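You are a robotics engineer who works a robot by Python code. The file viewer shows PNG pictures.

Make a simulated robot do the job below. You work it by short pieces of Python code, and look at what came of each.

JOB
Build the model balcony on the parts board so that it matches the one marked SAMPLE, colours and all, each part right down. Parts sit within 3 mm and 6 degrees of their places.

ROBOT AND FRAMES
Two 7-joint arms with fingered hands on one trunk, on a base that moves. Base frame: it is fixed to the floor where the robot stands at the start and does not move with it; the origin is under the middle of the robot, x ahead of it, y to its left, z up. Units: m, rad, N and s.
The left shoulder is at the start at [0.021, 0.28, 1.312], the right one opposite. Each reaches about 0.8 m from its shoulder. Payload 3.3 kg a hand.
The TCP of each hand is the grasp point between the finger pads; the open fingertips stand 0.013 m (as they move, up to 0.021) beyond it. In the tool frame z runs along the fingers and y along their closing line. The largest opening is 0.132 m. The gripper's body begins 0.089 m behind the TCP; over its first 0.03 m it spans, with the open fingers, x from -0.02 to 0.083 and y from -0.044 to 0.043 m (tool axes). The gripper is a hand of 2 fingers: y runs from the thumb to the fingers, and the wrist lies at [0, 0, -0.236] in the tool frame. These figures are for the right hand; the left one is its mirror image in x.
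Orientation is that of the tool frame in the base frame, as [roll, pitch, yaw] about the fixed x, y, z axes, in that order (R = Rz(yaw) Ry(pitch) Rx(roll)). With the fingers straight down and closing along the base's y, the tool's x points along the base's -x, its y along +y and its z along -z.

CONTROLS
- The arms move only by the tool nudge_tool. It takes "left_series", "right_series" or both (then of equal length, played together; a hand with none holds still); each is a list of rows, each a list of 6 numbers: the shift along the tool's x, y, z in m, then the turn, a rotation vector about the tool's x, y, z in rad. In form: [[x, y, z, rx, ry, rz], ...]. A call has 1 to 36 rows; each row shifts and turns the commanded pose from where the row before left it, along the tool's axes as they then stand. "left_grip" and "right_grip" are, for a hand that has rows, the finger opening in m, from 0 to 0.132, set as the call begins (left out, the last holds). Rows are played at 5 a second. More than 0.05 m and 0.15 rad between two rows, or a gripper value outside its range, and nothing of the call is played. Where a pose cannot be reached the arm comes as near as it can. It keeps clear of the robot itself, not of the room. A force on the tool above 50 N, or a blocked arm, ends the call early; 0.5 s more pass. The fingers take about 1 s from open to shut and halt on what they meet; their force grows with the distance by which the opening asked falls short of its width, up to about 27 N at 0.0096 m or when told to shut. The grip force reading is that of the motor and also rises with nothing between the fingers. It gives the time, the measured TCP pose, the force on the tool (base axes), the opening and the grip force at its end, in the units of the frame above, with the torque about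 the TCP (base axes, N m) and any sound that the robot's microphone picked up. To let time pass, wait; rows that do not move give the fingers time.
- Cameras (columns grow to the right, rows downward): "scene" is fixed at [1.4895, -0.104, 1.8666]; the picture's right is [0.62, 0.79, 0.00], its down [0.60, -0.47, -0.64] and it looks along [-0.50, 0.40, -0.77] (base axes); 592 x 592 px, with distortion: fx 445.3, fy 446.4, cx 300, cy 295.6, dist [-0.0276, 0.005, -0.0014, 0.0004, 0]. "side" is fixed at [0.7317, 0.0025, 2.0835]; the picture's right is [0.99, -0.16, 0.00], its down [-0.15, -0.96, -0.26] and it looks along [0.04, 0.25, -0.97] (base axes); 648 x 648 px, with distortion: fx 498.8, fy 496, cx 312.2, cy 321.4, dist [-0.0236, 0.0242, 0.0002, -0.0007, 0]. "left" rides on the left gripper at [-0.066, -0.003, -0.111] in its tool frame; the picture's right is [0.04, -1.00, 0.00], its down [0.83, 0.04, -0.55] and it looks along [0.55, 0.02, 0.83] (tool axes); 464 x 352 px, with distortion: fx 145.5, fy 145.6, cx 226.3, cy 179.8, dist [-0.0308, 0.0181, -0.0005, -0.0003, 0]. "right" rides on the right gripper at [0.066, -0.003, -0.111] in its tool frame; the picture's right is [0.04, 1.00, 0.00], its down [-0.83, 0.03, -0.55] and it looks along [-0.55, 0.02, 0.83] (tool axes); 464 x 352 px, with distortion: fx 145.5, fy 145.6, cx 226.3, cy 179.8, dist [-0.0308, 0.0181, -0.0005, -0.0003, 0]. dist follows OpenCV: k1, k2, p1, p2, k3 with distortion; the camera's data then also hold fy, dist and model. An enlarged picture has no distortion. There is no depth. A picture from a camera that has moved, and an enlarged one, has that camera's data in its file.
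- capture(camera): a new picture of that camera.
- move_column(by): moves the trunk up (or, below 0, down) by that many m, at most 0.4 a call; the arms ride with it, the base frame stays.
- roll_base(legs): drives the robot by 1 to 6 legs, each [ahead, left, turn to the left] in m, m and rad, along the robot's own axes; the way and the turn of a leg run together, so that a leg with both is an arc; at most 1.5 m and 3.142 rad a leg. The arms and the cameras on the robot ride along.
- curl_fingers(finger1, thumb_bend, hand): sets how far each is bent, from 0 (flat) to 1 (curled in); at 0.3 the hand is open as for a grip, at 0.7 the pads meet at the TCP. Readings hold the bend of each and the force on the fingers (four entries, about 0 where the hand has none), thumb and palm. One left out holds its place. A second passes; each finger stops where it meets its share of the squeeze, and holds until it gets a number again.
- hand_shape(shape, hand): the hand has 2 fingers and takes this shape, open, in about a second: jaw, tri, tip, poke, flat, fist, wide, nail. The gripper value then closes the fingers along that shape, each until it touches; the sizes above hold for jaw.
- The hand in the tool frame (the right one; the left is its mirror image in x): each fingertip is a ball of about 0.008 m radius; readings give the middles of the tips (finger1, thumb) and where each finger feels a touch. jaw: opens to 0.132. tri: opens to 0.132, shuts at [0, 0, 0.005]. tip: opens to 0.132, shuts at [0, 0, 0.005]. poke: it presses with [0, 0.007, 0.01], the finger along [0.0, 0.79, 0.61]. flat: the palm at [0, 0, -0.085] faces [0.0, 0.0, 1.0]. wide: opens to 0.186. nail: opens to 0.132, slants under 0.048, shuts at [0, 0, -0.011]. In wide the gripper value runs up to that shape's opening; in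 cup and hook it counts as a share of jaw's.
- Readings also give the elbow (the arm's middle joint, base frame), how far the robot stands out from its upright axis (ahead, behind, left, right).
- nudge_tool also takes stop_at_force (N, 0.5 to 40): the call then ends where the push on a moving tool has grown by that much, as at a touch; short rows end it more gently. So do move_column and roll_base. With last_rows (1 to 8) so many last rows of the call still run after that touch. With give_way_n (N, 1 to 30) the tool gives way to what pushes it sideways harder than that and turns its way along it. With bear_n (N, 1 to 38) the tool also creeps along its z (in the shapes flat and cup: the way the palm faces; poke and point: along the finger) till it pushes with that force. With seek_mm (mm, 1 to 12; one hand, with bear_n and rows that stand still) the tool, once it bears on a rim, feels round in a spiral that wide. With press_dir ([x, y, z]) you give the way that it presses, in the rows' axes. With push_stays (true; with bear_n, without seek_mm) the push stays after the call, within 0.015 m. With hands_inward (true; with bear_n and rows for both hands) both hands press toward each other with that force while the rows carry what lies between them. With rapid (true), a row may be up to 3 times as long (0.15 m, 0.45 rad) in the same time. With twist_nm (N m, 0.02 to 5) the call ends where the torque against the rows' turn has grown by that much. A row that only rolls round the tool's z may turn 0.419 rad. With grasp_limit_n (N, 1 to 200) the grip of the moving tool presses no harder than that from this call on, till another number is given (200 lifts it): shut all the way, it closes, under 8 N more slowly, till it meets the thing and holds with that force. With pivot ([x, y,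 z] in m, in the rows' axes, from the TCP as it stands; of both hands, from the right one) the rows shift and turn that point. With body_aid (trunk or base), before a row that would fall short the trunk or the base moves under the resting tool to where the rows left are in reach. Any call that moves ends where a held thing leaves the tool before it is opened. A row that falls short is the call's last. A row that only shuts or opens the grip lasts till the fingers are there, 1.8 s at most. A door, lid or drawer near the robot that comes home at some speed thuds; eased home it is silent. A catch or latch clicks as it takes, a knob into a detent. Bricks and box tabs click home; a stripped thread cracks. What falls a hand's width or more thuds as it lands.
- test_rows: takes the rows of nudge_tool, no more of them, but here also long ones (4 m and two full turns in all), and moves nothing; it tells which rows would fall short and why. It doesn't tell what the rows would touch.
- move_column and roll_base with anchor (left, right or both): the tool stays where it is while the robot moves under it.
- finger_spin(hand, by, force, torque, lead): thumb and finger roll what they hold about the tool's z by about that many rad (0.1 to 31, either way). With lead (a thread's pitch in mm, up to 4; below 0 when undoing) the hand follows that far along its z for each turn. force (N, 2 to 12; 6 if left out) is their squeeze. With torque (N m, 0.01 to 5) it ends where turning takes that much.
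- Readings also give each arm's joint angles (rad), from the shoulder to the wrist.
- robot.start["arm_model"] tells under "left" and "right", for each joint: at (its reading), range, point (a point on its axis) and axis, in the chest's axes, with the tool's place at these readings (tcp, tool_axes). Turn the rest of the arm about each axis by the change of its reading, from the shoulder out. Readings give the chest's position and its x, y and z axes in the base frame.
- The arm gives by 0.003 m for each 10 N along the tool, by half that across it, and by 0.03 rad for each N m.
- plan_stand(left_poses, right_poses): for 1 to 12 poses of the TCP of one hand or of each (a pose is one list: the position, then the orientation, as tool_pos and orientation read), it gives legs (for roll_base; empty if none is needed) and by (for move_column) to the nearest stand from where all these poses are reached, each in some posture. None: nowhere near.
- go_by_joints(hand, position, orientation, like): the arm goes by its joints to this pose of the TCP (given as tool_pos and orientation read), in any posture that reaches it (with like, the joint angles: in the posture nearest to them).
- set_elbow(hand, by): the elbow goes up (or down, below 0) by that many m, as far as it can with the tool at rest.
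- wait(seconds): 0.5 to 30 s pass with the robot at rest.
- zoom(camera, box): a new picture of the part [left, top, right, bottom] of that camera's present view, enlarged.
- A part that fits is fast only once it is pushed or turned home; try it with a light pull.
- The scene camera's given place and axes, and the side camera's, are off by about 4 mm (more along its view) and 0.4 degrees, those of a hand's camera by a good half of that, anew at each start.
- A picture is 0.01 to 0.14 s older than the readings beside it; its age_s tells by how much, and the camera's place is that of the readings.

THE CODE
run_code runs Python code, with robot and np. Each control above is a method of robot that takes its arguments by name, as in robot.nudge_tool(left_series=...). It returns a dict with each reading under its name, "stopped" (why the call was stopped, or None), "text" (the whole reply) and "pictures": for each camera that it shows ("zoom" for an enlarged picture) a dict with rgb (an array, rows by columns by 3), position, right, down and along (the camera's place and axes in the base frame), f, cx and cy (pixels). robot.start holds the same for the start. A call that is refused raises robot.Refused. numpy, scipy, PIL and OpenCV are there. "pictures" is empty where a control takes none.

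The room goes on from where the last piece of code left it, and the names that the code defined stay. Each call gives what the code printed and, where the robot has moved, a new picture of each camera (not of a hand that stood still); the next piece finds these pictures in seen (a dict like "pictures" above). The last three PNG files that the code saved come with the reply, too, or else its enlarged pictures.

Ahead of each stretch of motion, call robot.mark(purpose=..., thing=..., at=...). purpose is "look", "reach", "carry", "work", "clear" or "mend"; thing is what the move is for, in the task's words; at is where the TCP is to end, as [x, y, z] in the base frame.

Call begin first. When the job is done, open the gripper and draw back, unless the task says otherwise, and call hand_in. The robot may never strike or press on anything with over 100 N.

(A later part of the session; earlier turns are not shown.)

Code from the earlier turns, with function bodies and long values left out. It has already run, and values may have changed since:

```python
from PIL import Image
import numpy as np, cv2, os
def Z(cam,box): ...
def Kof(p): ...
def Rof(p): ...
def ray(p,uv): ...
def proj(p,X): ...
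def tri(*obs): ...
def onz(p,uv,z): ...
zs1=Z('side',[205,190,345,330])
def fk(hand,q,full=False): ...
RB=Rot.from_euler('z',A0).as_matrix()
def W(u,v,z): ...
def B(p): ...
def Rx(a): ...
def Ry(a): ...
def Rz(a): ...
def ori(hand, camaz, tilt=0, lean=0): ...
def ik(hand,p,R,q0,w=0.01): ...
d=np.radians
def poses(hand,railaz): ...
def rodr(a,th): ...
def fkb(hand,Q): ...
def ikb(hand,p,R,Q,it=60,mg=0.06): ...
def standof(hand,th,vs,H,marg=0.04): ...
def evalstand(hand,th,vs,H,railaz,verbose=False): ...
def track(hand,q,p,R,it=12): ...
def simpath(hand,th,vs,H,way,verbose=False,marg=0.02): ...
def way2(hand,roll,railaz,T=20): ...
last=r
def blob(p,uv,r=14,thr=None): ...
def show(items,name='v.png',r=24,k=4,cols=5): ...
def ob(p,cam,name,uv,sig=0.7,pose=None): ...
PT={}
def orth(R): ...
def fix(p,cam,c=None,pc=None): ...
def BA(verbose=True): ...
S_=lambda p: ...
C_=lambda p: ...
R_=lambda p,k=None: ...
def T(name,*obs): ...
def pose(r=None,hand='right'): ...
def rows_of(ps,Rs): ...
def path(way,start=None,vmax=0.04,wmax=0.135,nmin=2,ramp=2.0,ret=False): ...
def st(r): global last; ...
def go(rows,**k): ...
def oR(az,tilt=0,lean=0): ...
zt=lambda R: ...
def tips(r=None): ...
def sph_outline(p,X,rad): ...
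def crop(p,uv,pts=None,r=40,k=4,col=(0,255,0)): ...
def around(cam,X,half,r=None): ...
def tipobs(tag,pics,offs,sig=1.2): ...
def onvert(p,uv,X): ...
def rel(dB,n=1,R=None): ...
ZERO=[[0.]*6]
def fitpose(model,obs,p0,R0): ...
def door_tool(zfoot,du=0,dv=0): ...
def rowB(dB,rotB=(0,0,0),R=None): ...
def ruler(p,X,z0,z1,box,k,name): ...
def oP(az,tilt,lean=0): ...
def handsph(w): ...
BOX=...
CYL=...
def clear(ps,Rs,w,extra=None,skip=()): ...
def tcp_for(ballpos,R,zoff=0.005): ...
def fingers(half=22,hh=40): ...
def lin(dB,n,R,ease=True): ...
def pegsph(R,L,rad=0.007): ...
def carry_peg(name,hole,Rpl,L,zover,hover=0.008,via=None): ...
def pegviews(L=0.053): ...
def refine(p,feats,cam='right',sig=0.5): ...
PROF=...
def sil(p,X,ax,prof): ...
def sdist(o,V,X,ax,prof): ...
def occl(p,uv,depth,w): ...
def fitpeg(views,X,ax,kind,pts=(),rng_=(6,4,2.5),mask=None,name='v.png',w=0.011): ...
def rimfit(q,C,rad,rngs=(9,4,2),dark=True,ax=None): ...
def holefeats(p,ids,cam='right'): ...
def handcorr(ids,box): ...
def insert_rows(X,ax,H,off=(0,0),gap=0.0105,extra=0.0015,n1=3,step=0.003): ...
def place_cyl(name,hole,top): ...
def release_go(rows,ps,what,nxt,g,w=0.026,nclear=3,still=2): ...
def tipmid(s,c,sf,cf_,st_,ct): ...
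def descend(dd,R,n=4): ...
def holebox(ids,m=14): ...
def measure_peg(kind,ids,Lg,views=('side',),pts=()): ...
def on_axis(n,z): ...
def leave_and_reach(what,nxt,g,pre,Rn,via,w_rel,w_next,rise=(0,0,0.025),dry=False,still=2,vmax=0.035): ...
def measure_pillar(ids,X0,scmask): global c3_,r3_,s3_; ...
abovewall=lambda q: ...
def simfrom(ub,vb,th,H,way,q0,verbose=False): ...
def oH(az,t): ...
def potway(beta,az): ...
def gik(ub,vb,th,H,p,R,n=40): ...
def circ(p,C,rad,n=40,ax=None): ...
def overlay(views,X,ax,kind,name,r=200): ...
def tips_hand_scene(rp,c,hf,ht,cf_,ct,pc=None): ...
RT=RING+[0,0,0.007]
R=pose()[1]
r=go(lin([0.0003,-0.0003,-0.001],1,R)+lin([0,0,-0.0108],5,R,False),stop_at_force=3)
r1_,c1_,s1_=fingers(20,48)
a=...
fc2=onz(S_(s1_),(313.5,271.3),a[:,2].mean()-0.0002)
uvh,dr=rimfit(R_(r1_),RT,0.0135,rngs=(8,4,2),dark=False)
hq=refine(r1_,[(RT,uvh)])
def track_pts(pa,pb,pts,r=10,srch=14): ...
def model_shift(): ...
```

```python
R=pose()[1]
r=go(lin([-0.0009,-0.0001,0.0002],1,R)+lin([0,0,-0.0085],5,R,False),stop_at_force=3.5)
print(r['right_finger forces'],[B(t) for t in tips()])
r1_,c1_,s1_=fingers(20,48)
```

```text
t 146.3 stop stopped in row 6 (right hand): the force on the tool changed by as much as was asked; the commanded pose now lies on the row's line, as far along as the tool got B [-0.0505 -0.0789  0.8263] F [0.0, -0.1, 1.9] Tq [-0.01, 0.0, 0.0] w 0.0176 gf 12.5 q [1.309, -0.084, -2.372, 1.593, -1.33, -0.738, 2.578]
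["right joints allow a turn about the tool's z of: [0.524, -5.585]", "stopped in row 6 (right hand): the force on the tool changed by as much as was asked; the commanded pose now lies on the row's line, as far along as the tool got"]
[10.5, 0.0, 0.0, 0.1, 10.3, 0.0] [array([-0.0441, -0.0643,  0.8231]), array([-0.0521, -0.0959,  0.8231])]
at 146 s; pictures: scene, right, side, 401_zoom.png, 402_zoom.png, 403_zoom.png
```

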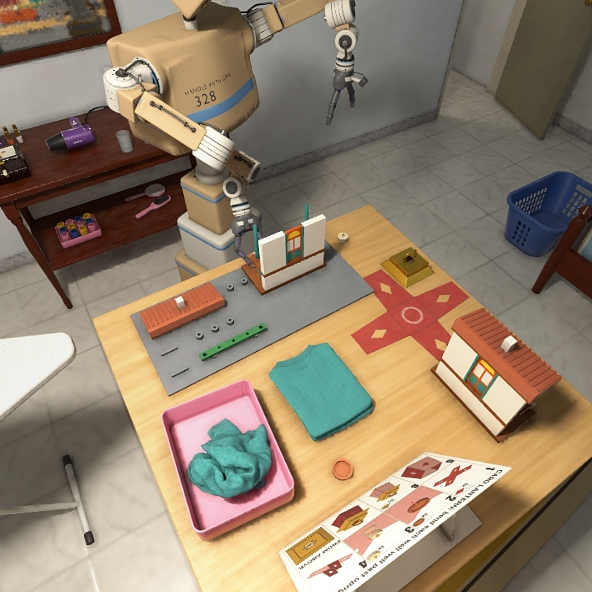

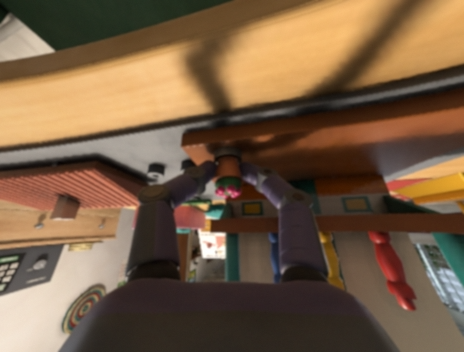

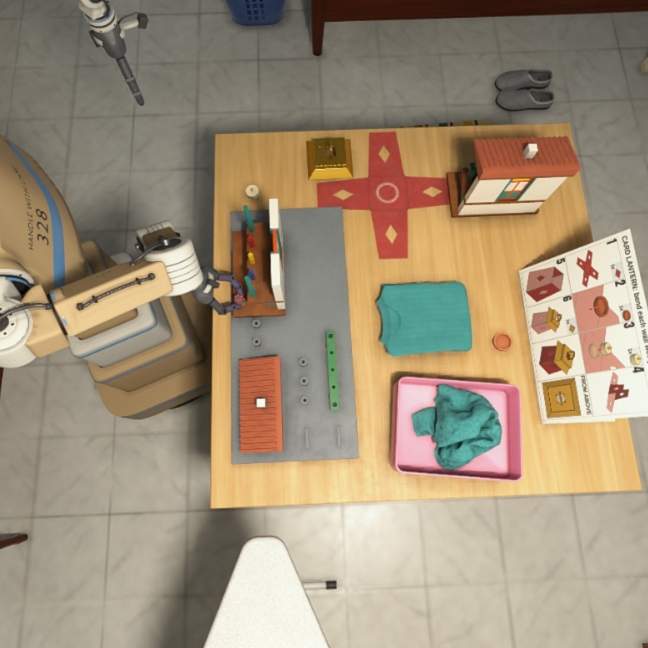

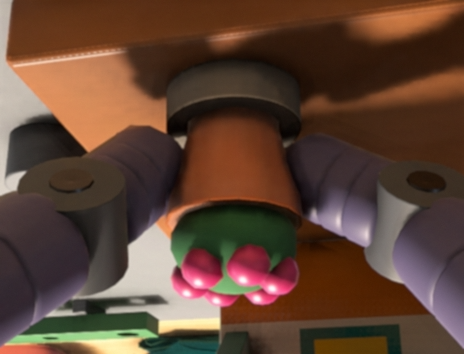

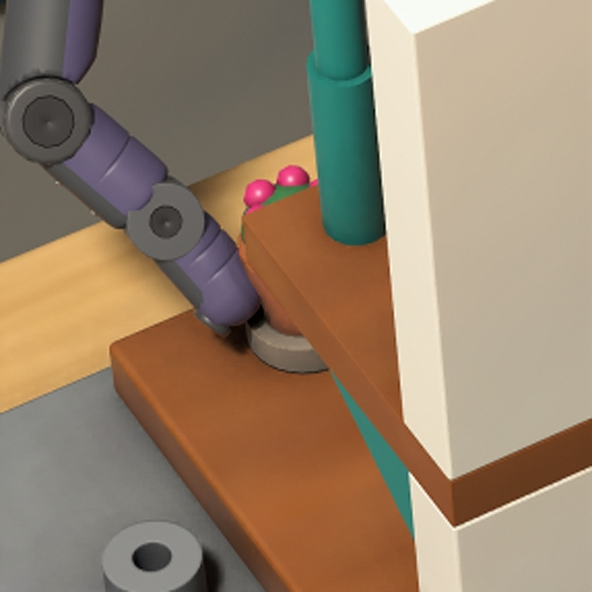

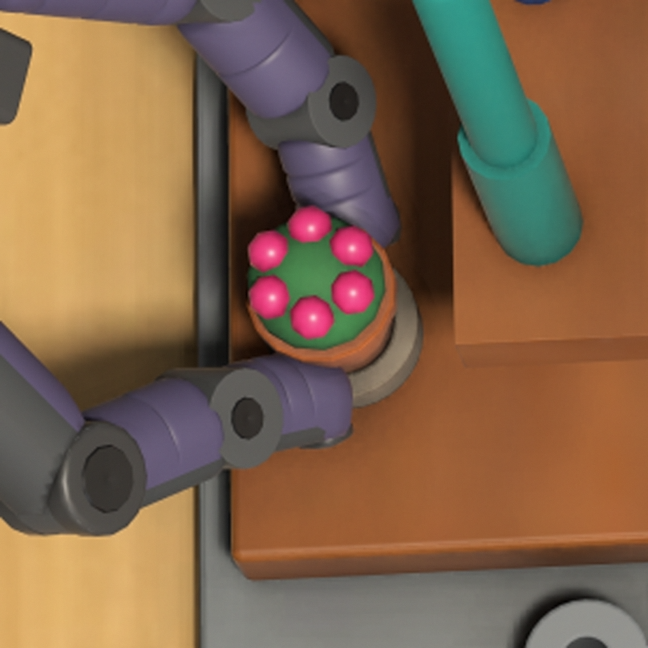

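```python
a=np.array([tri((S_(s1_),x),(C_(c1_),y))[0] for x,y in[((268,297),(259,193)),((268,249),(293,179))]]);print([B(x) for x in a])
T('base corner top',(S_(s1_),(236,553)),(C_(c1_),(112,346)))
def railway(t=0):
    o=lambda az,tl=0:oR(az,tl)
    return [('stage',(0.09,-0.25,0.93),o(270)),('pre',(0.19,-0.275,0.85),o(270,t)),('pick',(0.19,-0.275,0.807),o(270,t)),('up',(0.15,-0.27,0.95),o(270,t)),('over',(0.03,-0.12,1.06),o(270,t)),('high',(-0.003,0.005,1.035),o(270,t)),('low',(-0.003,0.005,0.934),o(270,t)),
     ('out',(-0.003,0.005,1.04),o(270,t)),('roofpre',(0.0,-0.34,0.92),oP(0,15)),('roof',(0.008,-0.355,0.85),oP(0,15)),('up',(0,-0.3,1.05),oP(0,15)),('high',(0.015,0.005,1.1),oP(0,15)),('low',(0.015,0.005,1.06),oP(0,15))]
qs=[1.5,0.6,-2.15,1.2,-1.0,0.1,-0.5]
for th,ub in((36,-0.473),(42,-0.473)):
    for H in(1.31,1.24):
        print(th,H);simfrom(ub,-0.02,d(th),H,railway(),qs,True)
```

```text
[array([-0.0534, -0.0842,  0.8429]), array([-0.0533, -0.0756,  0.8429])]
base corner top [-0.0654 -0.1182  0.8025] [0.0001, 0.0001]
36 1.31
stage     0.0 0.0 [ 1.63  1.24 -1.99  1.58 -1.21  0.02 -0.61] [-0.04 -0.39  1.31]
pre       0.0 0.0 [ 1.26  0.72 -2.19  0.4  -0.94  0.61 -0.98] [-0.02 -0.25  1.22]
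pick      0.0 0.0 [ 1.13  0.64 -2.52  0.31 -0.51  0.83 -0.58] [-0.03 -0.25  1.19]
up        0.0 0.0 [ 1.65  1.12 -2.    1.18 -1.26  0.16 -0.87] [-0.03 -0.35  1.31]
over      0.0 0.0 [ 2.18  0.9  -2.24  1.94 -1.28  0.28  0.02] [-0.03 -0.31  1.41]
high      0.0 0.0 [ 2.    0.5  -2.14  1.76 -1.15  0.3   0.27] [-0.02 -0.19  1.41]
low       0.0 0.0 [ 1.7   0.49 -2.11  1.64 -1.09  0.08  0.2 ] [-0.01 -0.17  1.33]
out       0.0 0.0 [ 1.99  0.5  -2.12  1.76 -1.18  0.3   0.27] [-0.02 -0.19  1.41]
roofpre   0.0 0.0 [ 1.39  1.82 -1.92  2.2  -0.94 -0.47  0.87] [-0.16 -0.5   1.31]
roof      0.0 0.0 [ 1.12  1.66 -2.03  1.97 -0.49 -0.46  0.73] [-0.13 -0.48  1.3 ]
up        0.0 0.0 [ 0.75  1.84 -0.73  2.46 -1.38 -0.1   1.35] [-0.15 -0.49  1.37]
high      0.0144 0.0144 [-1.12  2.56  1.28  1.96 -1.46  0.09  1.95] [-0.02 -0.21  1.42]
low       0.0177 0.0177 [-1.14  2.56  1.16  1.98 -1.33  0.02  1.97] [-0.02 -0.21  1.41]
36 1.24
stage     0.0 0.0 [ 2.    1.25 -2.17  1.66 -1.37  0.11 -0.56] [-0.05 -0.39  1.27]
pre       0.0 0.0 [ 1.53  0.9  -2.13  0.73 -1.13  0.41 -1.01] [-0.01 -0.3   1.22]
pick      0.0 0.0 [ 1.36  0.81 -2.09  0.53 -1.06  0.47 -1.05] [-0.01 -0.27  1.18]
up        0.0 0.0 [ 1.98  1.12 -2.2   1.25 -1.38  0.25 -0.84] [-0.03 -0.36  1.28]
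over      0.0 0.0 [ 2.43  0.82 -2.34  1.92 -1.31  0.49 -0.01] [-0.05 -0.31  1.39]
high      0.0 0.0 [ 2.21  0.47 -2.19  1.76 -1.17  0.49  0.27] [-0.05 -0.2   1.39]
low       0.0 0.0 [ 1.92  0.49 -2.16  1.74 -1.12  0.23  0.27] [-0.02 -0.18  1.32]
out       0.0 0.0 [ 2.21  0.47 -2.17  1.75 -1.19  0.5   0.26] [-0.05 -0.2   1.39]
roofpre   0.0252 0.0 [ 1.61  1.9  -1.72  2.33 -1.37 -0.31  1.03] [-0.18 -0.51  1.23]
roof      0.0 0.0 [ 1.37  1.85 -1.9   2.14 -0.91 -0.42  0.8 ] [-0.17 -0.5   1.24]
up        0.0 0.0 [ 0.51  2.11 -0.37  2.46 -1.26  0.18  1.36] [-0.18 -0.47  1.38]
high      0.0213 0.0213 [-0.89  2.56  1.22  1.94 -1.44  0.29  1.9 ] [-0.05 -0.23  1.4 ]
low       0.0639 0.0166 [-1.02  2.56  1.26  1.95 -1.46  0.18  1.94] [-0.03 -0.22  1.37]
42 1.31
stage     0.0 0.0 [ 1.58  1.45 -1.91  1.69 -1.25 -0.04 -0.6 ] [-0.04 -0.39  1.3 ]
pre       0.0 0.0 [ 1.24  1.04 -1.92  0.73 -1.    0.33 -1.02] [ 0.   -0.29  1.25]
pick      0.0 0.0 [ 1.08  0.87 -1.98  0.44 -0.87  0.5  -1.01] [-0.   -0.25  1.2 ]
up        0.0 0.0 [ 1.54  1.35 -1.79  1.31 -1.34  0.05 -0.87] [-0.02 -0.37  1.3 ]
over      0.0 0.0 [ 2.29  1.08 -2.3   2.08 -1.35  0.24  0.07] [-0.01 -0.32  1.4 ]
high      0.0 0.0 [ 2.04  0.66 -2.16  1.92 -1.18  0.25  0.36] [ 0.   -0.19  1.41]
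low       0.0 0.0 [ 1.71  0.65 -2.12  1.79 -1.1   0.01  0.27] [ 0.02 -0.17  1.33]
out       0.0 0.0 [ 2.03  0.67 -2.13  1.92 -1.21  0.25  0.35] [ 0.   -0.19  1.41]
roofpre   0.0 0.0 [ 1.31  2.01 -1.95  2.24 -0.81 -0.47  0.79] [-0.16 -0.49  1.33]
roof      0.0 0.0 [ 1.13  1.8  -2.18  2.01 -0.35 -0.46  0.68] [-0.11 -0.47  1.31]
up        0.0033 0.0033 [ 0.49  2.25 -0.92  2.5  -0.84 -0.12  1.25] [-0.16 -0.44  1.46]
high      0.0323 0.0 [-0.91  2.56  1.    2.08 -1.3   0.17  2.11] [-0.02 -0.18  1.46]
low       0.0 0.0 [-1.03  2.56  0.99  2.08 -1.27  0.05  2.13] [-0.01 -0.17  1.43]
42 1.24
stage     0.0 0.0 [ 2.31  1.46 -2.42  1.77 -1.46  0.05 -0.56] [-0.04 -0.4   1.26]
pre       0.0 0.0 [ 1.57  1.16 -2.09  0.97 -1.14  0.28 -0.97] [ 0.   -0.32  1.23]
pick      0.0 0.0 [ 1.36  1.1  -1.98  0.85 -1.05  0.3  -0.99] [ 0.  -0.3  1.2]
up        0.0 0.0 [ 2.18  1.33 -2.31  1.38 -1.45  0.16 -0.83] [-0.02 -0.37  1.27]
over      0.0012 0.0 [ 2.58  0.98 -2.43  2.05 -1.39  0.46  0.04] [-0.03 -0.32  1.38]
high      0.0 0.0 [ 2.27  0.63 -2.21  1.92 -1.2   0.45  0.36] [-0.02 -0.2   1.39]
low       0.0 0.0 [ 1.95  0.66 -2.17  1.9  -1.14  0.17  0.35] [ 0.01 -0.18  1.32]
out       0.0 0.0 [ 2.27  0.63 -2.2   1.91 -1.22  0.46  0.35] [-0.02 -0.2   1.39]
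roofpre   0.063 0.0 [ 1.4   2.12 -1.63  2.38 -1.22 -0.3   0.95] [-0.19 -0.5   1.26]
roof      0.0 0.0 [ 1.32  2.04 -1.95  2.19 -0.8  -0.42  0.72] [-0.17 -0.49  1.26]
up        0.0024 0.0024 [ 0.53  2.47 -0.73  2.5  -0.86  0.18  1.27] [-0.21 -0.43  1.44]
high      0.0227 0.0 [-0.78  2.56  1.09  2.01 -1.43  0.35  2.01] [-0.04 -0.2   1.41]
low       0.0 0.0 [-0.84  2.56  1.03  2.06 -1.34  0.25  2.08] [-0.03 -0.19  1.4 ]
at 146 s; pictures: none, as the robot has not moved
```

```python
print(BOX); print(CYL)
p,R=pose(); print(B(p),R)
```

```text
{'wall': ([0.0535, -0.105, 0.79], [0.073, 0.115, 1.004]), 'floor': ([-0.019, -0.105, 0.867], [0.073, 0.115, 0.8775]), 'base': ([-0.066, -0.12, 0.79], [0.073, 0.13, 0.803]), 'board': ([-0.12, -0.6, 0.7], [0.5, 0.5, 0.791]), 'roof': ([-0.051, -0.473, 0.79], [0.057, -0.24, 0.842]), 'chim': ([-0.002, -0.366, 0.8], [0.019, -0.345, 0.857]), 'rail': ([0.18, -0.376, 0.79], [0.2, -0.175, 0.807])}
{'pilA': (np.float64(-0.0040394307504629055), np.float64(0.09483193285213068), 0.007, 1.012), 'pilB': (np.float64(-0.0038255894079715787), np.float64(-0.08485835002572983), 0.007, 1.012), 'red': (np.float64(-0.004019015728183033), np.float64(0.04982376534070918), 0.007, 0.932), 'yel': (np.float64(-0.003949313598951844), np.float64(0.004964180848723016), 0.007, 0.932), 'blu': (np.float64(-0.003845767877559115), np.float64(-0.03992016658590355), 0.007, 0.932), 'hold0': (0.115, -0.25, 0.011, 0.802), 'hold1': (0.115, -0.3, 0.011, 0.802), 'hold2': (0.115, -0.35, 0.011, 0.802), 'holdp0': (-0.0044, -0.14, 0.011, 0.802), 'holdp1': (-0.0044, -0.19, 0.011, 0.802)}
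[-0.0505 -0.0789  0.8263] [[-0.7459  0.3443  0.5702]
 [ 0.295   0.9383 -0.1808]
 [-0.5972  0.0334 -0.8014]]
at 146 s; pictures: none, as the robot has not moved
```

```python
from PIL import Image
a=robot.capture(camera='scene')['pictures']['scene'];b=robot.capture(camera='side')['pictures']['side']
Image.fromarray(np.array(a['rgb'],np.uint8)).save('ov_scene.png');Image.fromarray(np.array(b['rgb'],np.uint8)).save('ov_side.png')
```

```text
at 146 s; pictures: ov_scene.png, ov_side.png
```

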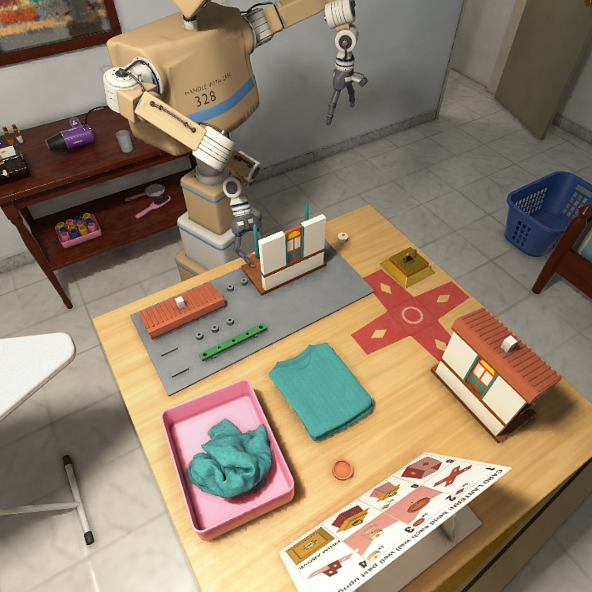

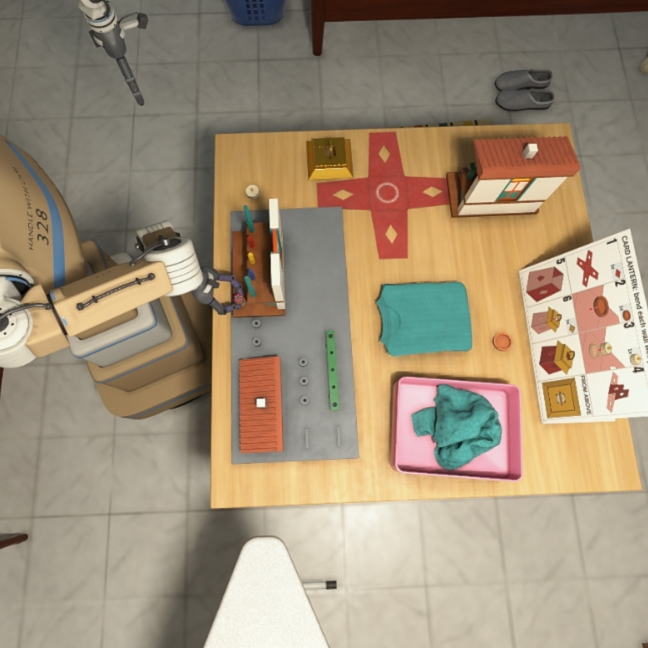

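```python
p,R=pose();q0=last['right_joints'] if 'right_joints' in last else None
print([k for k in last.keys()])
print([ (j['range']) for j in robot.start['arm_model']['right']['joints']] if 'joints' in robot.start['arm_model']['right'] else robot.start['arm_model']['right'])
Rr_=oR(270);print(np.round(Rr_-oP(90,0),3))
p1=p-R[:,2]*0.035
way=[(W(-0.075,-0.13,0.915),oP(15,26)),(W(-0.01,-0.215,0.95),oP(60,10)),(W(0.09,-0.25,0.93),Rr_)]
rows2,ps,Rs=path(way,start=(p1,R),ret=True,vmax=0.03,ramp=2)
print(len(rows2),clear([p,p1],[R,R],0.036),clear(ps,Rs,0.045))
rows1=lin(RB.T@(p1-p),3,R)
print(robot.test_rows(right_series=rows1+rows2)['text'])
```

```text
['stopped', 'text', 'clock', 'left_tool_pos', 'left_orientation', 'left_ft_force', 'left_torque', 'left_gripper_width', 'left_grasp_force', 'left_shape', 'left_bend', 'left_finger forces', 'left_fingertips', 'left_joint angles', 'left_elbow', 'right_tool_pos', 'right_orientation', 'right_ft_force', 'right_torque', 'right_gripper_width', 'right_grasp_force', 'right_shape', 'right_bend', 'right_finger forces', 'right_fingertips', 'right_touch', 'right_joint angles', 'right_elbow', "right joints allow a turn about the tool's z of", 'trunk travel left (down, up)', 'robot x, y, heading', 'stands out', 'chest position', 'chest axes', 'stopped in row 6 (right hand)', 'pictures']
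{'at': [2.08165, -0.26791, -1.76488, 1.31284, -1.37375, 0.55135, 1.5879], 'range': [[-1.15192, 2.96706], [-0.40143, 2.56563], [-2.56563, 2.56563], [0.03491, 2.51327], [-1.46608, 1.46608], [-2.00713, 2.00713], [-3.00197, 3.00197]], 'point': [[0.0153, -0.2166, 0.0005], [0.0153, -0.2826, 0.0004], [0.0886, -0.2596, 0.0419], [0.256, -0.179, 0.1304], [0.2972, 0.016, 0.1133], [0.335, 0.0168, 0.0534], [0.3357, 0.0169, -0.0016]], 'axis': [[0.0, -1.0, -0.0018], [0.4921, 0.0016, -0.8706], [0.8395, 0.2638, 0.475], [-0.5273, 0.1844, 0.8294], [0.8452, 0.0136, 0.5343], [-0.0176, 0.9998, 0.0025], [0.0122, 0.0027, -0.9999]], 'slides': [False, False, False, False, False, False, False], 'tcp': [0.3379, 0.0174, -0.1829], 'tool_axes': [[-0.9999, -0.0004, -0.0122], [-0.0005, 1.0, 0.0027], [0.0122, 0.0027, -0.9999]]}
[[0. 0. 0.]
 [0. 0. 0.]
 [0. 0. 0.]]
16 {'floor': np.float64(29.0), 'base': np.float64(9.9), 'board': np.float64(21.9), 'blu': np.float64(24.4)} {}
every row is in reach
right fingertips at the last pose, as now bent (base frame): [[0.7, 0.232, 0.924], [0.733, 0.229, 0.925]]
at 146 s; pictures: scene, side
```

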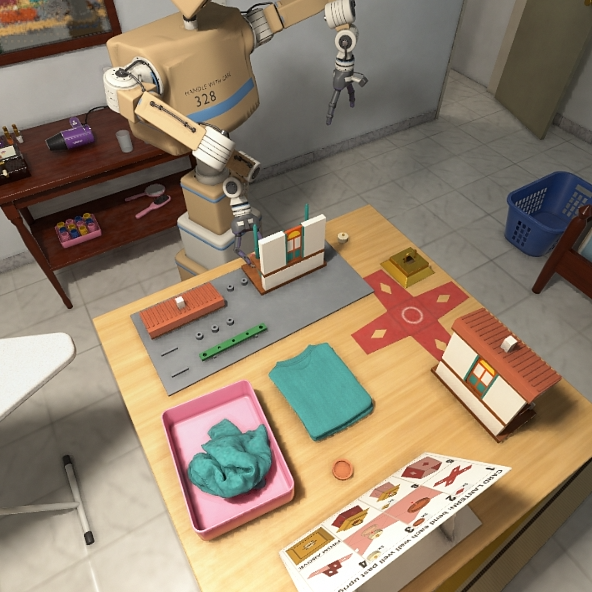

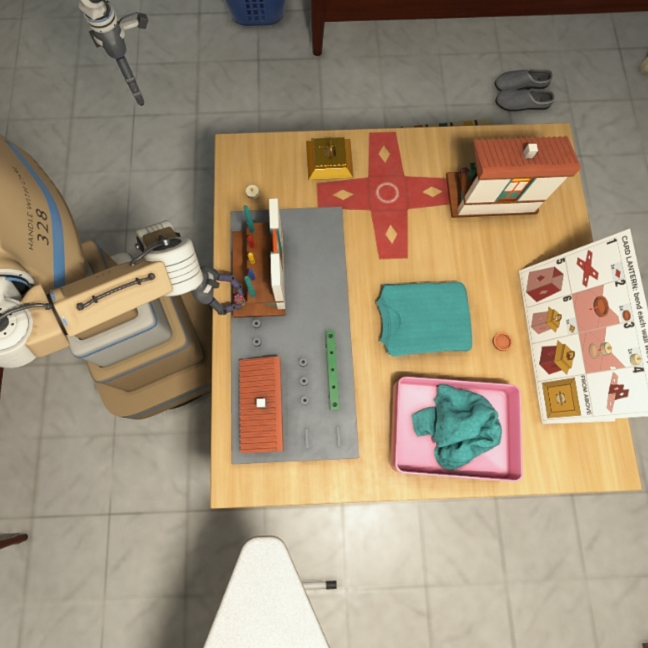

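```python
robot.mark(purpose='clear',thing='flower pot',at=list(map(float,p1)))
go(ZERO*2+rows1,right_grip=0.036)
print(last['stopped'],last['right_gripper_width'],last['right_ft_force'])
robot.mark(purpose='reach',thing='rail',at=list(map(float,W(0.19,-0.275,0.807))))
go(rows2+ZERO,right_grip=0.044,grasp_limit_n=200)
p,R=pose();print(B(p),last['right_joint angles'],last['stopped'])
zs=around('side',W(-0.04,-0.05,0.85),50);zc=around('scene',W(-0.04,-0.05,0.85),40)
```

```text
t 148.8 stop None B [-0.0702 -0.0753  0.8525] F [-0.8, 0.3, 0.3] Tq [-0.02, 0.02, -0.04] w 0.0358 gf 0.0 q [1.346, -0.127, -2.337, 1.714, -1.473, -0.702, 2.756]
["right joints allow a turn about the tool's z of: [0.175, -5.76]"]
None 0.0358 [-0.8, 0.3, 0.3]
t 153.0 stop None B [ 0.0898 -0.2513  0.9288] F [1.1, -0.1, -1.3] Tq [0.01, 0.03, 0.01] w 0.0433 gf 0.0 q [1.696, 0.723, -2.215, 1.246, -1.047, 0.257, -0.628]
["right joints allow a turn about the tool's z of: [3.84, -2.443]"]
[ 0.0898 -0.2513  0.9288] [1.696, 0.723, -2.215, 1.246, -1.047, 0.257, -0.628] None
at 153 s; pictures: scene, right, side, 411_zoom.png, 412_zoom.png
```

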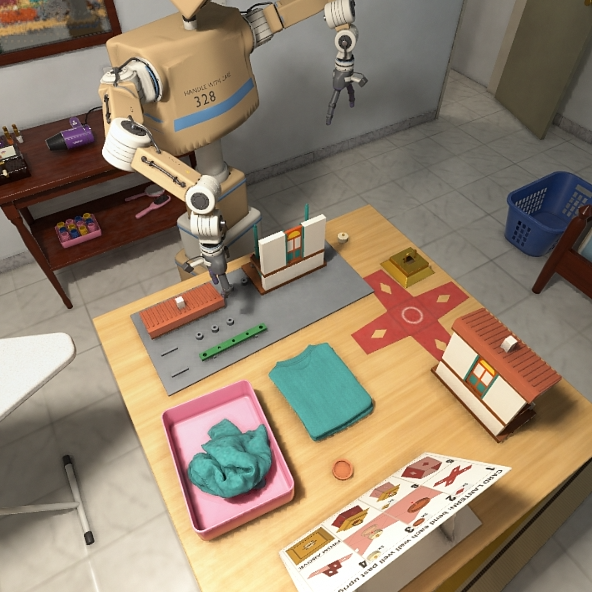

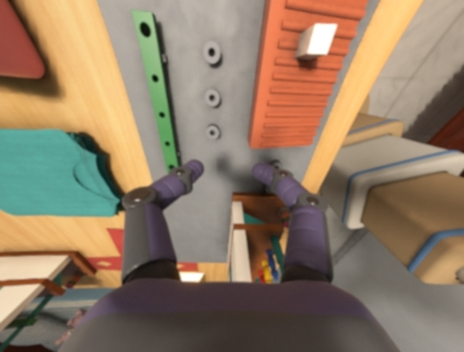

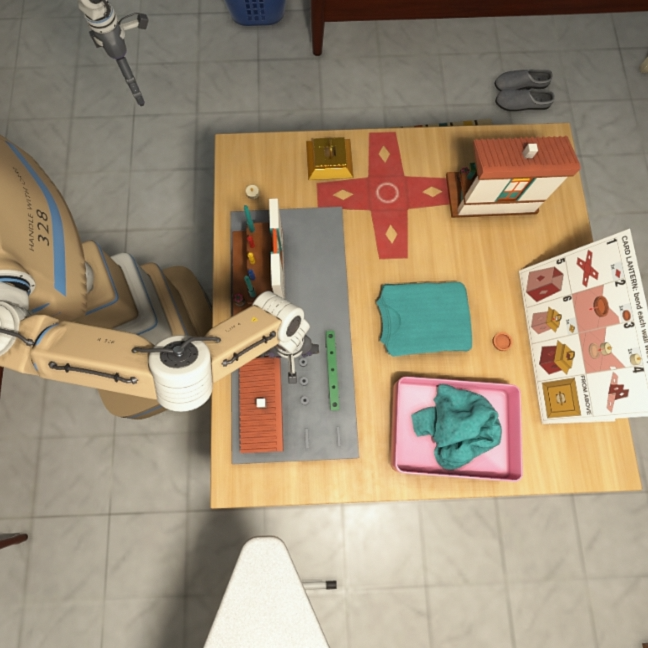

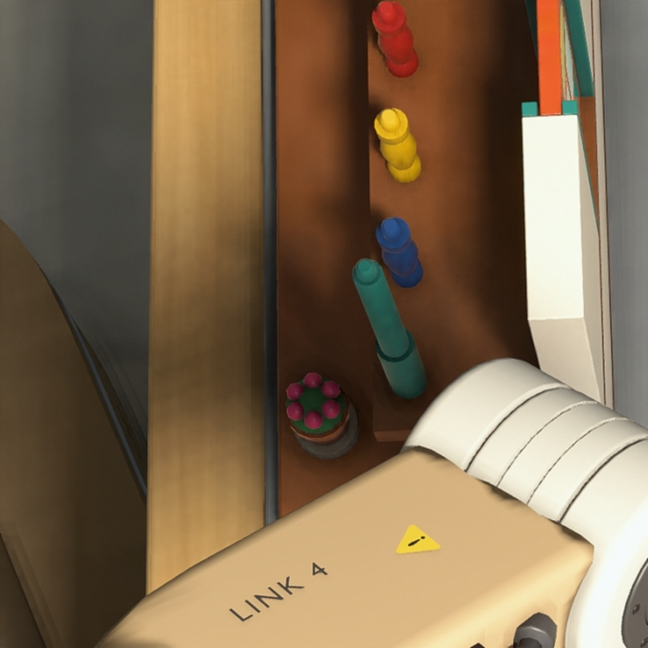

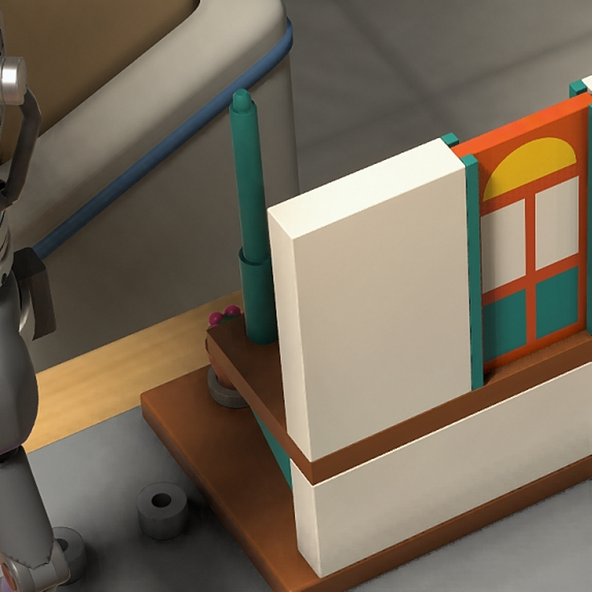

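```python
q0=last['right_joint angles'];print(last['chest position'],last['chest axes'],last['robot x, y, heading'],last['stands out'],last['trunk travel left (down, up)'])
Rr_=oR(270)
way=[('stage',(0.09,-0.25,0.93),Rr_),('pre',(0.19,-0.275,0.85),Rr_),('g',(0.19,-0.275,0.807),Rr_),('up',(0.17,-0.265,0.88),Rr_),('via',(0.06,-0.24,1.02),Rr_),('via2',(0.0,-0.12,1.06),Rr_),('above',(-0.003,0.005,1.04),Rr_),('place',(-0.003,0.005,0.933),Rr_),('out',(-0.003,0.005,1.03),Rr_)]
for H in (1.31,1.28,1.24):
  for th in (30,33,36,39,42):
    print(H,th,(simfrom(-0.48,-0.02,d(th),H,way,q0)*1000).round(1))
simfrom(-0.48,-0.02,d(39),1.31,way,q0,True)
```

```text
[0.1805, 0.5212, 1.3114] [[0.9638, 0.2663, -0.0095], [-0.2663, 0.9639, 0.0003], [0.0092, 0.0022, 1.0]] [0.174, 0.523, 0.267] [0.511, 0.303, 0.533, 0.529] [-0.593, 0.168]
1.31 30 [ 0.  11.7 21.8  5.2  0.   0.   0.   0.   0. ]
1.31 33 [  0.    1.2  12.8   0.   92.1 131.7 119.5  70.3  72.9]
1.31 36 [  0.    0.    2.8   1.7 101.2 143.8 131.8  81.2  84.2]
1.31 39 [0. 0. 0. 0. 0. 0. 0. 0. 0.]
1.31 42 [ 0.   0.   0.   0.  11.2  1.1  0.   0.   0. ]
1.28 30 [ 0.   4.7 14.1  0.1  0.   0.   0.   0.   0. ]
1.28 33 [0.  0.  3.8 0.  0.  0.  0.  0.  0. ]
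1.28 36 [0. 0. 0. 0. 0. 0. 0. 0. 0.]
1.28 39 [0.  0.  0.  0.  2.9 0.  0.  0.  0. ]
1.28 42 [ 0.   0.   0.   0.  29.2 15.2  0.   0.   0. ]
1.24 30 [0.  0.6 5.1 0.  0.  0.  0.  0.  0. ]
1.24 33 [0. 0. 0. 0. 0. 0. 0. 0. 0.]
1.24 36 [0. 0. 0. 0. 0. 0. 0. 0. 0.]
1.24 39 [ 0.   0.   0.   0.  25.7 10.3  0.   0.   0. ]
1.24 42 [ 0.   0.   0.   0.  48.7 33.   0.   0.   0. ]
stage     0.0 0.0 [ 1.65  1.33 -2.01  1.6  -1.21  0.01 -0.62] [-0.04 -0.38  1.31]
pre       0.0 0.0 [ 1.25  0.83 -2.09  0.45 -0.97  0.54 -1.03] [-0.01 -0.26  1.23]
g         0.0 0.0 [ 1.11  0.72 -2.4   0.33 -0.59  0.78 -0.68] [-0.02 -0.24  1.19]
up        0.0 0.0 [ 1.39  1.04 -1.96  0.89 -1.08  0.25 -0.95] [-0.01 -0.31  1.27]
via       0.0 0.0 [ 2.28  1.37 -2.35  1.87 -1.46  0.1  -0.43] [-0.06 -0.4   1.35]
via2      0.0 0.0 [ 2.26  0.99 -2.27  2.13 -1.3   0.25  0.15] [-0.03 -0.32  1.41]
above     0.0 0.0 [ 2.03  0.58 -2.16  1.81 -1.17  0.29  0.29] [-0.02 -0.19  1.41]
place     0.0 0.0 [ 1.7   0.57 -2.11  1.69 -1.09  0.06  0.21] [-0.   -0.17  1.33]
out       0.0 0.0 [ 1.98  0.59 -2.12  1.8  -1.19  0.26  0.28] [-0.01 -0.19  1.4 ]
at 153 s; pictures: none, as the robot has not moved
```

```python
wayr=[('stage',(0.09,-0.25,0.93),Rr_),('pre',(0.19,-0.275,0.85),Rr_),('g',(0.19,-0.275,0.807),Rr_),('up',(0.18,-0.27,0.90),Rr_),('via',(0.13,-0.24,1.03),Rr_),('via2',(0.06,-0.11,1.06),Rr_),('above',(-0.003,0.005,1.04),Rr_),('place',(-0.003,0.005,0.933),Rr_),('out',(-0.003,0.005,1.04),Rr_)]
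def wroof(Rq):
    return [('v',(0.04,-0.2,1.02),Rq),('pre',(0.0085,-0.356,0.89),Rq),('g',(0.0085,-0.356,0.853),Rq),('up',(0.03,-0.35,0.95),Rq),('via',(0.07,-0.28,1.09),Rq),('via2',(0.06,-0.14,1.10),Rq),('above',(0.02,0.005,1.08),Rq),('place',(0.02,0.005,1.045),Rq),('out',(0.02,0.005,1.12),Rq)]
for th in (38,40,42):
    for nm,Rq in (('u',Rr_),('v0',oP(0,0)),('v15',oP(0,15))):
        print(th,nm,(simfrom(-0.48,-0.02,d(th),1.31,wayr+wroof(Rq),q0)*1000).round(1))
simfrom(-0.48,-0.02,d(40),1.31,wayr+wroof(Rr_),q0,True)
simfrom(-0.48,-0.02,d(40),1.31,wayr+wroof(oP(0,0)),q0,True)
```

```text
38 u [0.  0.  0.  0.  0.  0.  0.  0.  0.  0.  0.  0.  0.  0.  0.  0.8 4.7 8.4]
38 v0 [0.  0.  0.  0.  0.  0.  0.  0.  0.  0.  0.  0.  0.  0.  0.  0.8 4.7 8.4]
38 v15 [ 0.   0.   0.   0.   0.   0.   0.   0.   0.   0.   0.   0.   0.   0.   0.   4.5 62.4 44.9]
40 u [0. 0. 0. 0. 0. 0. 0. 0. 0. 0. 0. 0. 0. 0. 0. 0. 0. 0.]
40 v0 [0. 0. 0. 0. 0. 0. 0. 0. 0. 0. 0. 0. 0. 0. 0. 0. 0. 0.]
40 v15 [0.  0.  0.  0.  0.  0.  0.  0.  0.  0.  0.1 0.  0.  0.  0.  0.  1.2 0. ]
42 u [0.  0.  0.  0.  0.  0.  0.  0.  0.  0.  4.5 0.  0.  0.  0.  0.  0.  0. ]
42 v0 [0.  0.  0.  0.  0.  0.  0.  0.  0.  0.  4.5 0.  0.  0.  0.  0.  0.  0. ]
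42 v15 [0.  0.  0.  0.  0.  0.  0.  0.  0.  0.2 9.5 0.  0.  0.  0.  0.  0.  0. ]
stage     0.0 0.0 [ 1.65  1.36 -2.    1.62 -1.22 -0.   -0.62] [-0.04 -0.39  1.31]
pre       0.0 0.0 [ 1.25  0.88 -2.04  0.51 -0.98  0.48 -1.04] [-0.01 -0.26  1.23]
g         0.0 0.0 [ 1.11  0.75 -2.32  0.35 -0.66  0.74 -0.76] [-0.02 -0.24  1.19]
up        0.0 0.0 [ 1.42  1.07 -1.93  0.86 -1.15  0.25 -1.02] [-0.01 -0.31  1.28]
via       0.0 0.0 [ 2.15  1.23 -2.3   1.46 -1.42  0.2  -0.69] [-0.03 -0.36  1.36]
via2      0.0 0.0 [ 2.2   0.95 -2.29  1.83 -1.3   0.29 -0.09] [-0.02 -0.29  1.41]
above     0.0 0.0 [ 2.03  0.61 -2.16  1.84 -1.18  0.28  0.3 ] [-0.01 -0.19  1.41]
place     0.0 0.0 [ 1.7   0.6  -2.12  1.71 -1.09  0.05  0.22] [ 0.   -0.17  1.33]
out       0.0 0.0 [ 2.02  0.62 -2.13  1.84 -1.2   0.28  0.3 ] [-0.01 -0.19  1.41]
v         0.0 0.0 [ 2.23  1.31 -2.31  2.   -1.42  0.1  -0.23] [-0.04 -0.38  1.35]
pre       0.0 0.0 [ 1.36  1.74 -1.94  1.84 -1.01 -0.11 -0.81] [-0.12 -0.47  1.3 ]
g         0.0 0.0 [ 1.22  1.65 -1.99  1.76 -0.81 -0.11 -0.81] [-0.1  -0.45  1.3 ]
up        0.0 0.0 [ 1.18  1.76 -1.51  1.86 -1.24 -0.02 -0.78] [-0.12 -0.47  1.32]
via       0.0 0.0 [-0.07  2.09 -0.17  1.88 -1.17  0.42 -0.51] [-0.09 -0.4   1.45]
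via2      0.0 0.0 [-0.53  2.32  0.34  1.91 -1.05  0.48 -0.07] [-0.06 -0.3   1.47]
above     0.0 0.0 [-0.99  2.56  0.92  1.74 -1.2   0.42  0.21] [-0.02 -0.19  1.44]
place     0.0 0.0 [-1.07  2.56  0.9   1.75 -1.13  0.34  0.22] [-0.02 -0.19  1.42]
out       0.0 0.0 [-0.94  2.56  1.    1.7  -1.32  0.49  0.15] [-0.03 -0.2   1.45]
stage     0.0 0.0 [ 1.65  1.36 -2.    1.62 -1.22 -0.   -0.62] [-0.04 -0.39  1.31]
pre       0.0 0.0 [ 1.25  0.88 -2.04  0.51 -0.98  0.48 -1.04] [-0.01 -0.26  1.23]
g         0.0 0.0 [ 1.11  0.75 -2.32  0.35 -0.66  0.74 -0.76] [-0.02 -0.24  1.19]
up        0.0 0.0 [ 1.42  1.07 -1.93  0.86 -1.15  0.25 -1.02] [-0.01 -0.31  1.28]
via       0.0 0.0 [ 2.15  1.23 -2.3   1.46 -1.42  0.2  -0.69] [-0.03 -0.36  1.36]
via2      0.0 0.0 [ 2.2   0.95 -2.29  1.83 -1.3   0.29 -0.09] [-0.02 -0.29  1.41]
above     0.0 0.0 [ 2.03  0.61 -2.16  1.84 -1.18  0.28  0.3 ] [-0.01 -0.19  1.41]
place     0.0 0.0 [ 1.7   0.6  -2.12  1.71 -1.09  0.05  0.22] [ 0.   -0.17  1.33]
out       0.0 0.0 [ 2.02  0.62 -2.13  1.84 -1.2   0.28  0.3 ] [-0.01 -0.19  1.41]
v         0.0 0.0 [ 2.22  1.31 -2.3   2.   -1.42  0.1   1.34] [-0.04 -0.38  1.35]
pre       0.0 0.0 [ 1.36  1.74 -1.94  1.84 -1.01 -0.11  0.76] [-0.12 -0.47  1.3 ]
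g         0.0 0.0 [ 1.22  1.65 -1.99  1.76 -0.81 -0.11  0.76] [-0.1  -0.45  1.3 ]
up        0.0 0.0 [ 1.18  1.76 -1.51  1.86 -1.24 -0.02  0.8 ] [-0.12 -0.47  1.32]
via       0.0 0.0 [-0.07  2.09 -0.17  1.88 -1.17  0.42  1.06] [-0.09 -0.4   1.45]
via2      0.0 0.0 [-0.54  2.32  0.34  1.91 -1.05  0.48  1.5 ] [-0.06 -0.3   1.47]
above     0.0 0.0 [-0.99  2.56  0.92  1.74 -1.2   0.42  1.78] [-0.02 -0.19  1.44]
place     0.0 0.0 [-1.07  2.56  0.9   1.75 -1.13  0.34  1.79] [-0.02 -0.19  1.42]
out       0.0 0.0 [-0.94  2.56  1.    1.7  -1.32  0.49  1.73] [-0.03 -0.2   1.45]
at 153 s; pictures: none, as the robot has not moved
```

```python
robot.mark(purpose='reach',thing='rail',at=list(map(float,W(0.19,-0.275,0.807))))
r=st(robot.roll_base(legs=[[0,0,0.32]],anchor='right'))
print(r['text'][:400]);print(last['robot x, y, heading'],last['chest position'],last['right_elbow'])
p,R=pose()
rows=path([(W(0.17,-0.27,0.89),Rr_),(W(0.19,-0.275,0.855),Rr_)],vmax=0.02,ramp=2)
print(len(rows),robot.test_rows(right_series=rows+lin([0,0,-0.05],3,Rr_))['text'])
```

```text
t 156.2 stop None B [ 0.0895 -0.2516  0.9283] F [-0.2, -0.4, 0.7] Tq [-0.03, 0.01, -0.01] w 0.0433 gf 0.1 q [1.827, 1.382, -2.217, 1.67, -1.161, 0.01, -0.604]
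clock: 156.2
left_tool_pos: [0.3016, 0.9734, 1.1097]
left_orientation: [-3.142, -0.002, -2.552]
left_ft_force: [0.3, 0.1, -0.5]
left_torque: [0.01, -0.02, -0.02]
left_gripper_width: 0.1319
left_grasp_force: 0.0
left_shape: jaw
left_bend: [0.3, 0.3]
left_finger forces: [0.1, 0.0, 0.1, 0.0, 0.1, 0.0]
left_fingertips: [[0.001, 0.0741, 0.0053], [-0.0001, -0.0742, 0.0053]]
left_joint angles: [2.129, 0.
[0.1758, 0.5201, 0.592] [0.1799, 0.521, 1.3115] [0.5689, 0.1049, 1.3135]
9 every row is in reach
right fingertips at the last pose, as now bent (base frame): [[0.783, 0.199, 0.8], [0.843, 0.193, 0.8]]
at 156 s; pictures: scene, left, side
```

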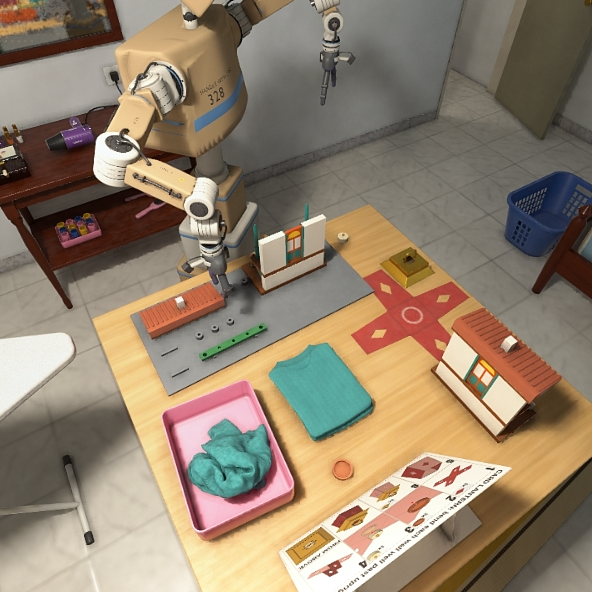

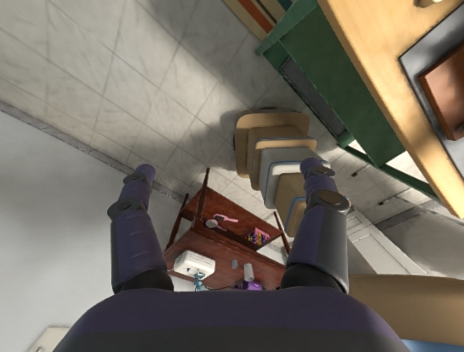

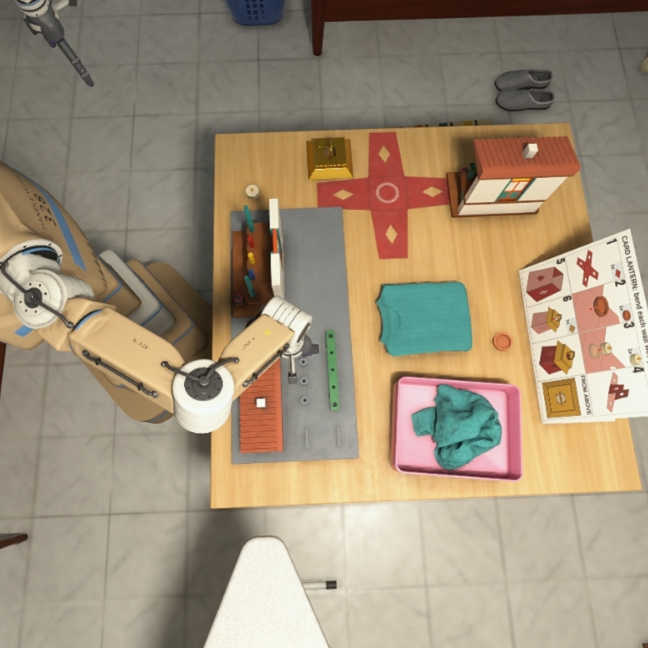

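```python
ref_s=around('side',W(0.01,0.005,0.96),54);ref_c=around('scene',W(0.01,0.005,0.98),49);ref_rs=around('side',W(0.19,-0.275,0.805),54)
for n in ('r1','r2','r3','r4','r5'): print(n,B(PT[n]),proj(S_(ref_rs),PT[n]).round(1))
for i in range(5): print(i,proj(S_(ref_s),W(-0.0033,[-0.0848,-0.0394,0.0054,0.0503,0.0954][i],[1.0115,0.9315,0.9315,0.9315,1.0115][i])).round(1),proj(C_(ref_c),W(-0.0033,[-0.0848,-0.0394,0.0054,0.0503,0.0954][i],[1.0115,0.9315,0.9315,0.9315,1.0115][i])).round(1))
```

```text
r1 [ 0.19   -0.3649  0.8073] [[336.1 532.6]]
r2 [ 0.19   -0.3201  0.8073] [[330.1 427.1]]
r3 [ 0.1899 -0.2751  0.8073] [[324.1 323.2]]
r4 [ 0.1899 -0.2302  0.8073] [[318.3 221.1]]
r5 [ 0.1899 -0.1853  0.8073] [[312.6 120.9]]
0 [[277.4 491.5]] [[120.1 295.9]]
1 [[301.8 453.2]] [[209.8 384.9]]
2 [[300.2 351.8]] [[285.4 353.6]]
3 [[298.7 252. ]] [[359.6 322.9]]
4 [[271.8  63.3]] [[435.4 171.3]]
at 156 s; pictures: 417_zoom.png, 418_zoom.png, 419_zoom.png
```

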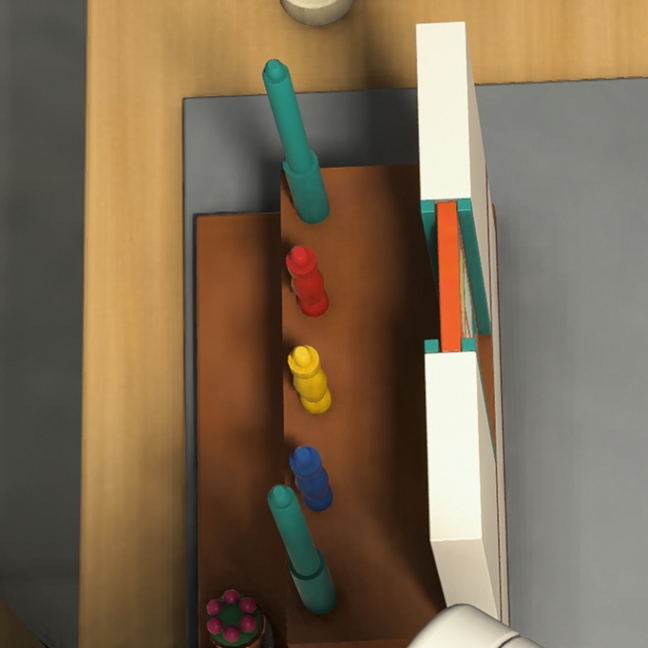

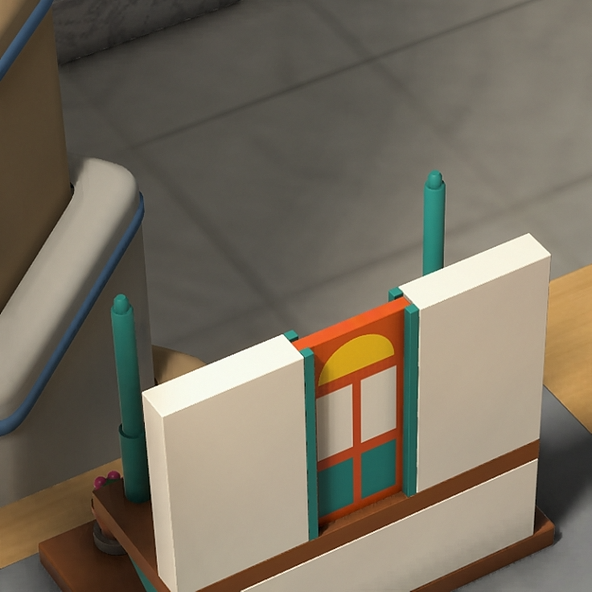

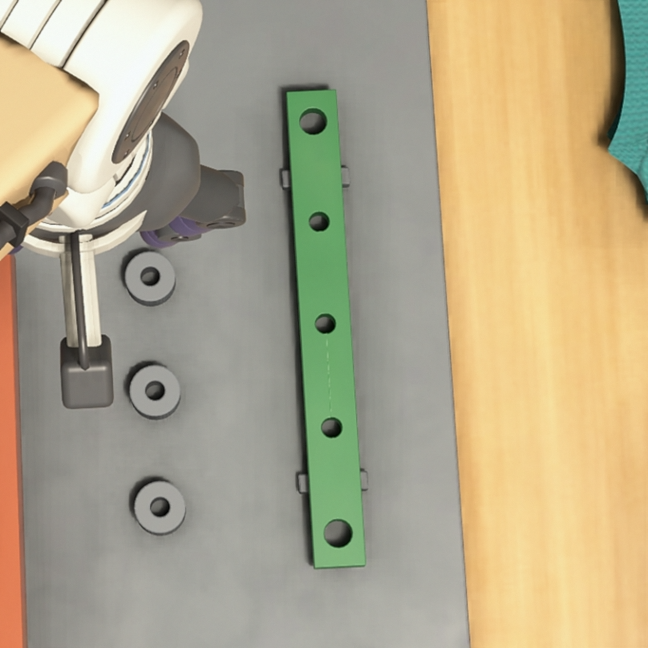

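```python
s_,c_=S_(ref_s),C_(ref_c)
def T2(n,a,b): return T(n,(s_,a),(c_,b))
ims=[(ref_s,(277.4,491.5)),(ref_s,(271.8,63.3)),(ref_c,(120.1,295.9)),(ref_c,(435.4,171.3)),(ref_s,(301.8,453.2)),(ref_s,(300.2,351.8)),(ref_s,(298.7,252))]
show(ims,'v.png',r=18,k=7,cols=4)
q=S_(ref_rs)
RH={}
for n,rad in (('r1',0.0063),('r2',0.0046),('r3',0.0046),('r4',0.0046),('r5',0.0063)):
    uv,dr=rimfit(q,PT[n],rad,rngs=(4,2));RH[n]=onz(q,uv,0.8073);print(n,B(RH[n]),round(dr,2))
print(PROF['pil'],PROF['bal'])
```

```text
r1 [ 0.1906 -0.365   0.8073] -0.65
r2 [ 0.1905 -0.32    0.8073] -0.5
r3 [ 0.1903 -0.2751  0.8073] -0.47
r4 [ 0.1901 -0.2302  0.8073] -0.51
r5 [ 0.1899 -0.1853  0.8073] -0.71
[[-0.0115  0.0026]
 [-0.008   0.0035]
 [-0.      0.0035]
 [ 0.      0.007 ]
 [ 0.0462  0.007 ]
 [ 0.0462  0.0055]
 [ 0.126   0.0055]
 [ 0.126   0.0035]
 [ 0.1315  0.0035]
 [ 0.134   0.0026]] [[-0.008   0.0026]
 [-0.005   0.0035]
 [-0.      0.0035]
 [ 0.      0.0063]
 [ 0.0045  0.0064]
 [ 0.0075  0.0045]
 [ 0.0225  0.0072]
 [ 0.0375  0.0045]
 [ 0.0405  0.0063]
 [ 0.0462  0.0064]
 [ 0.0462  0.0035]
 [ 0.0515  0.0035]
 [ 0.054   0.0026]]
at 156 s; pictures: v.png
```

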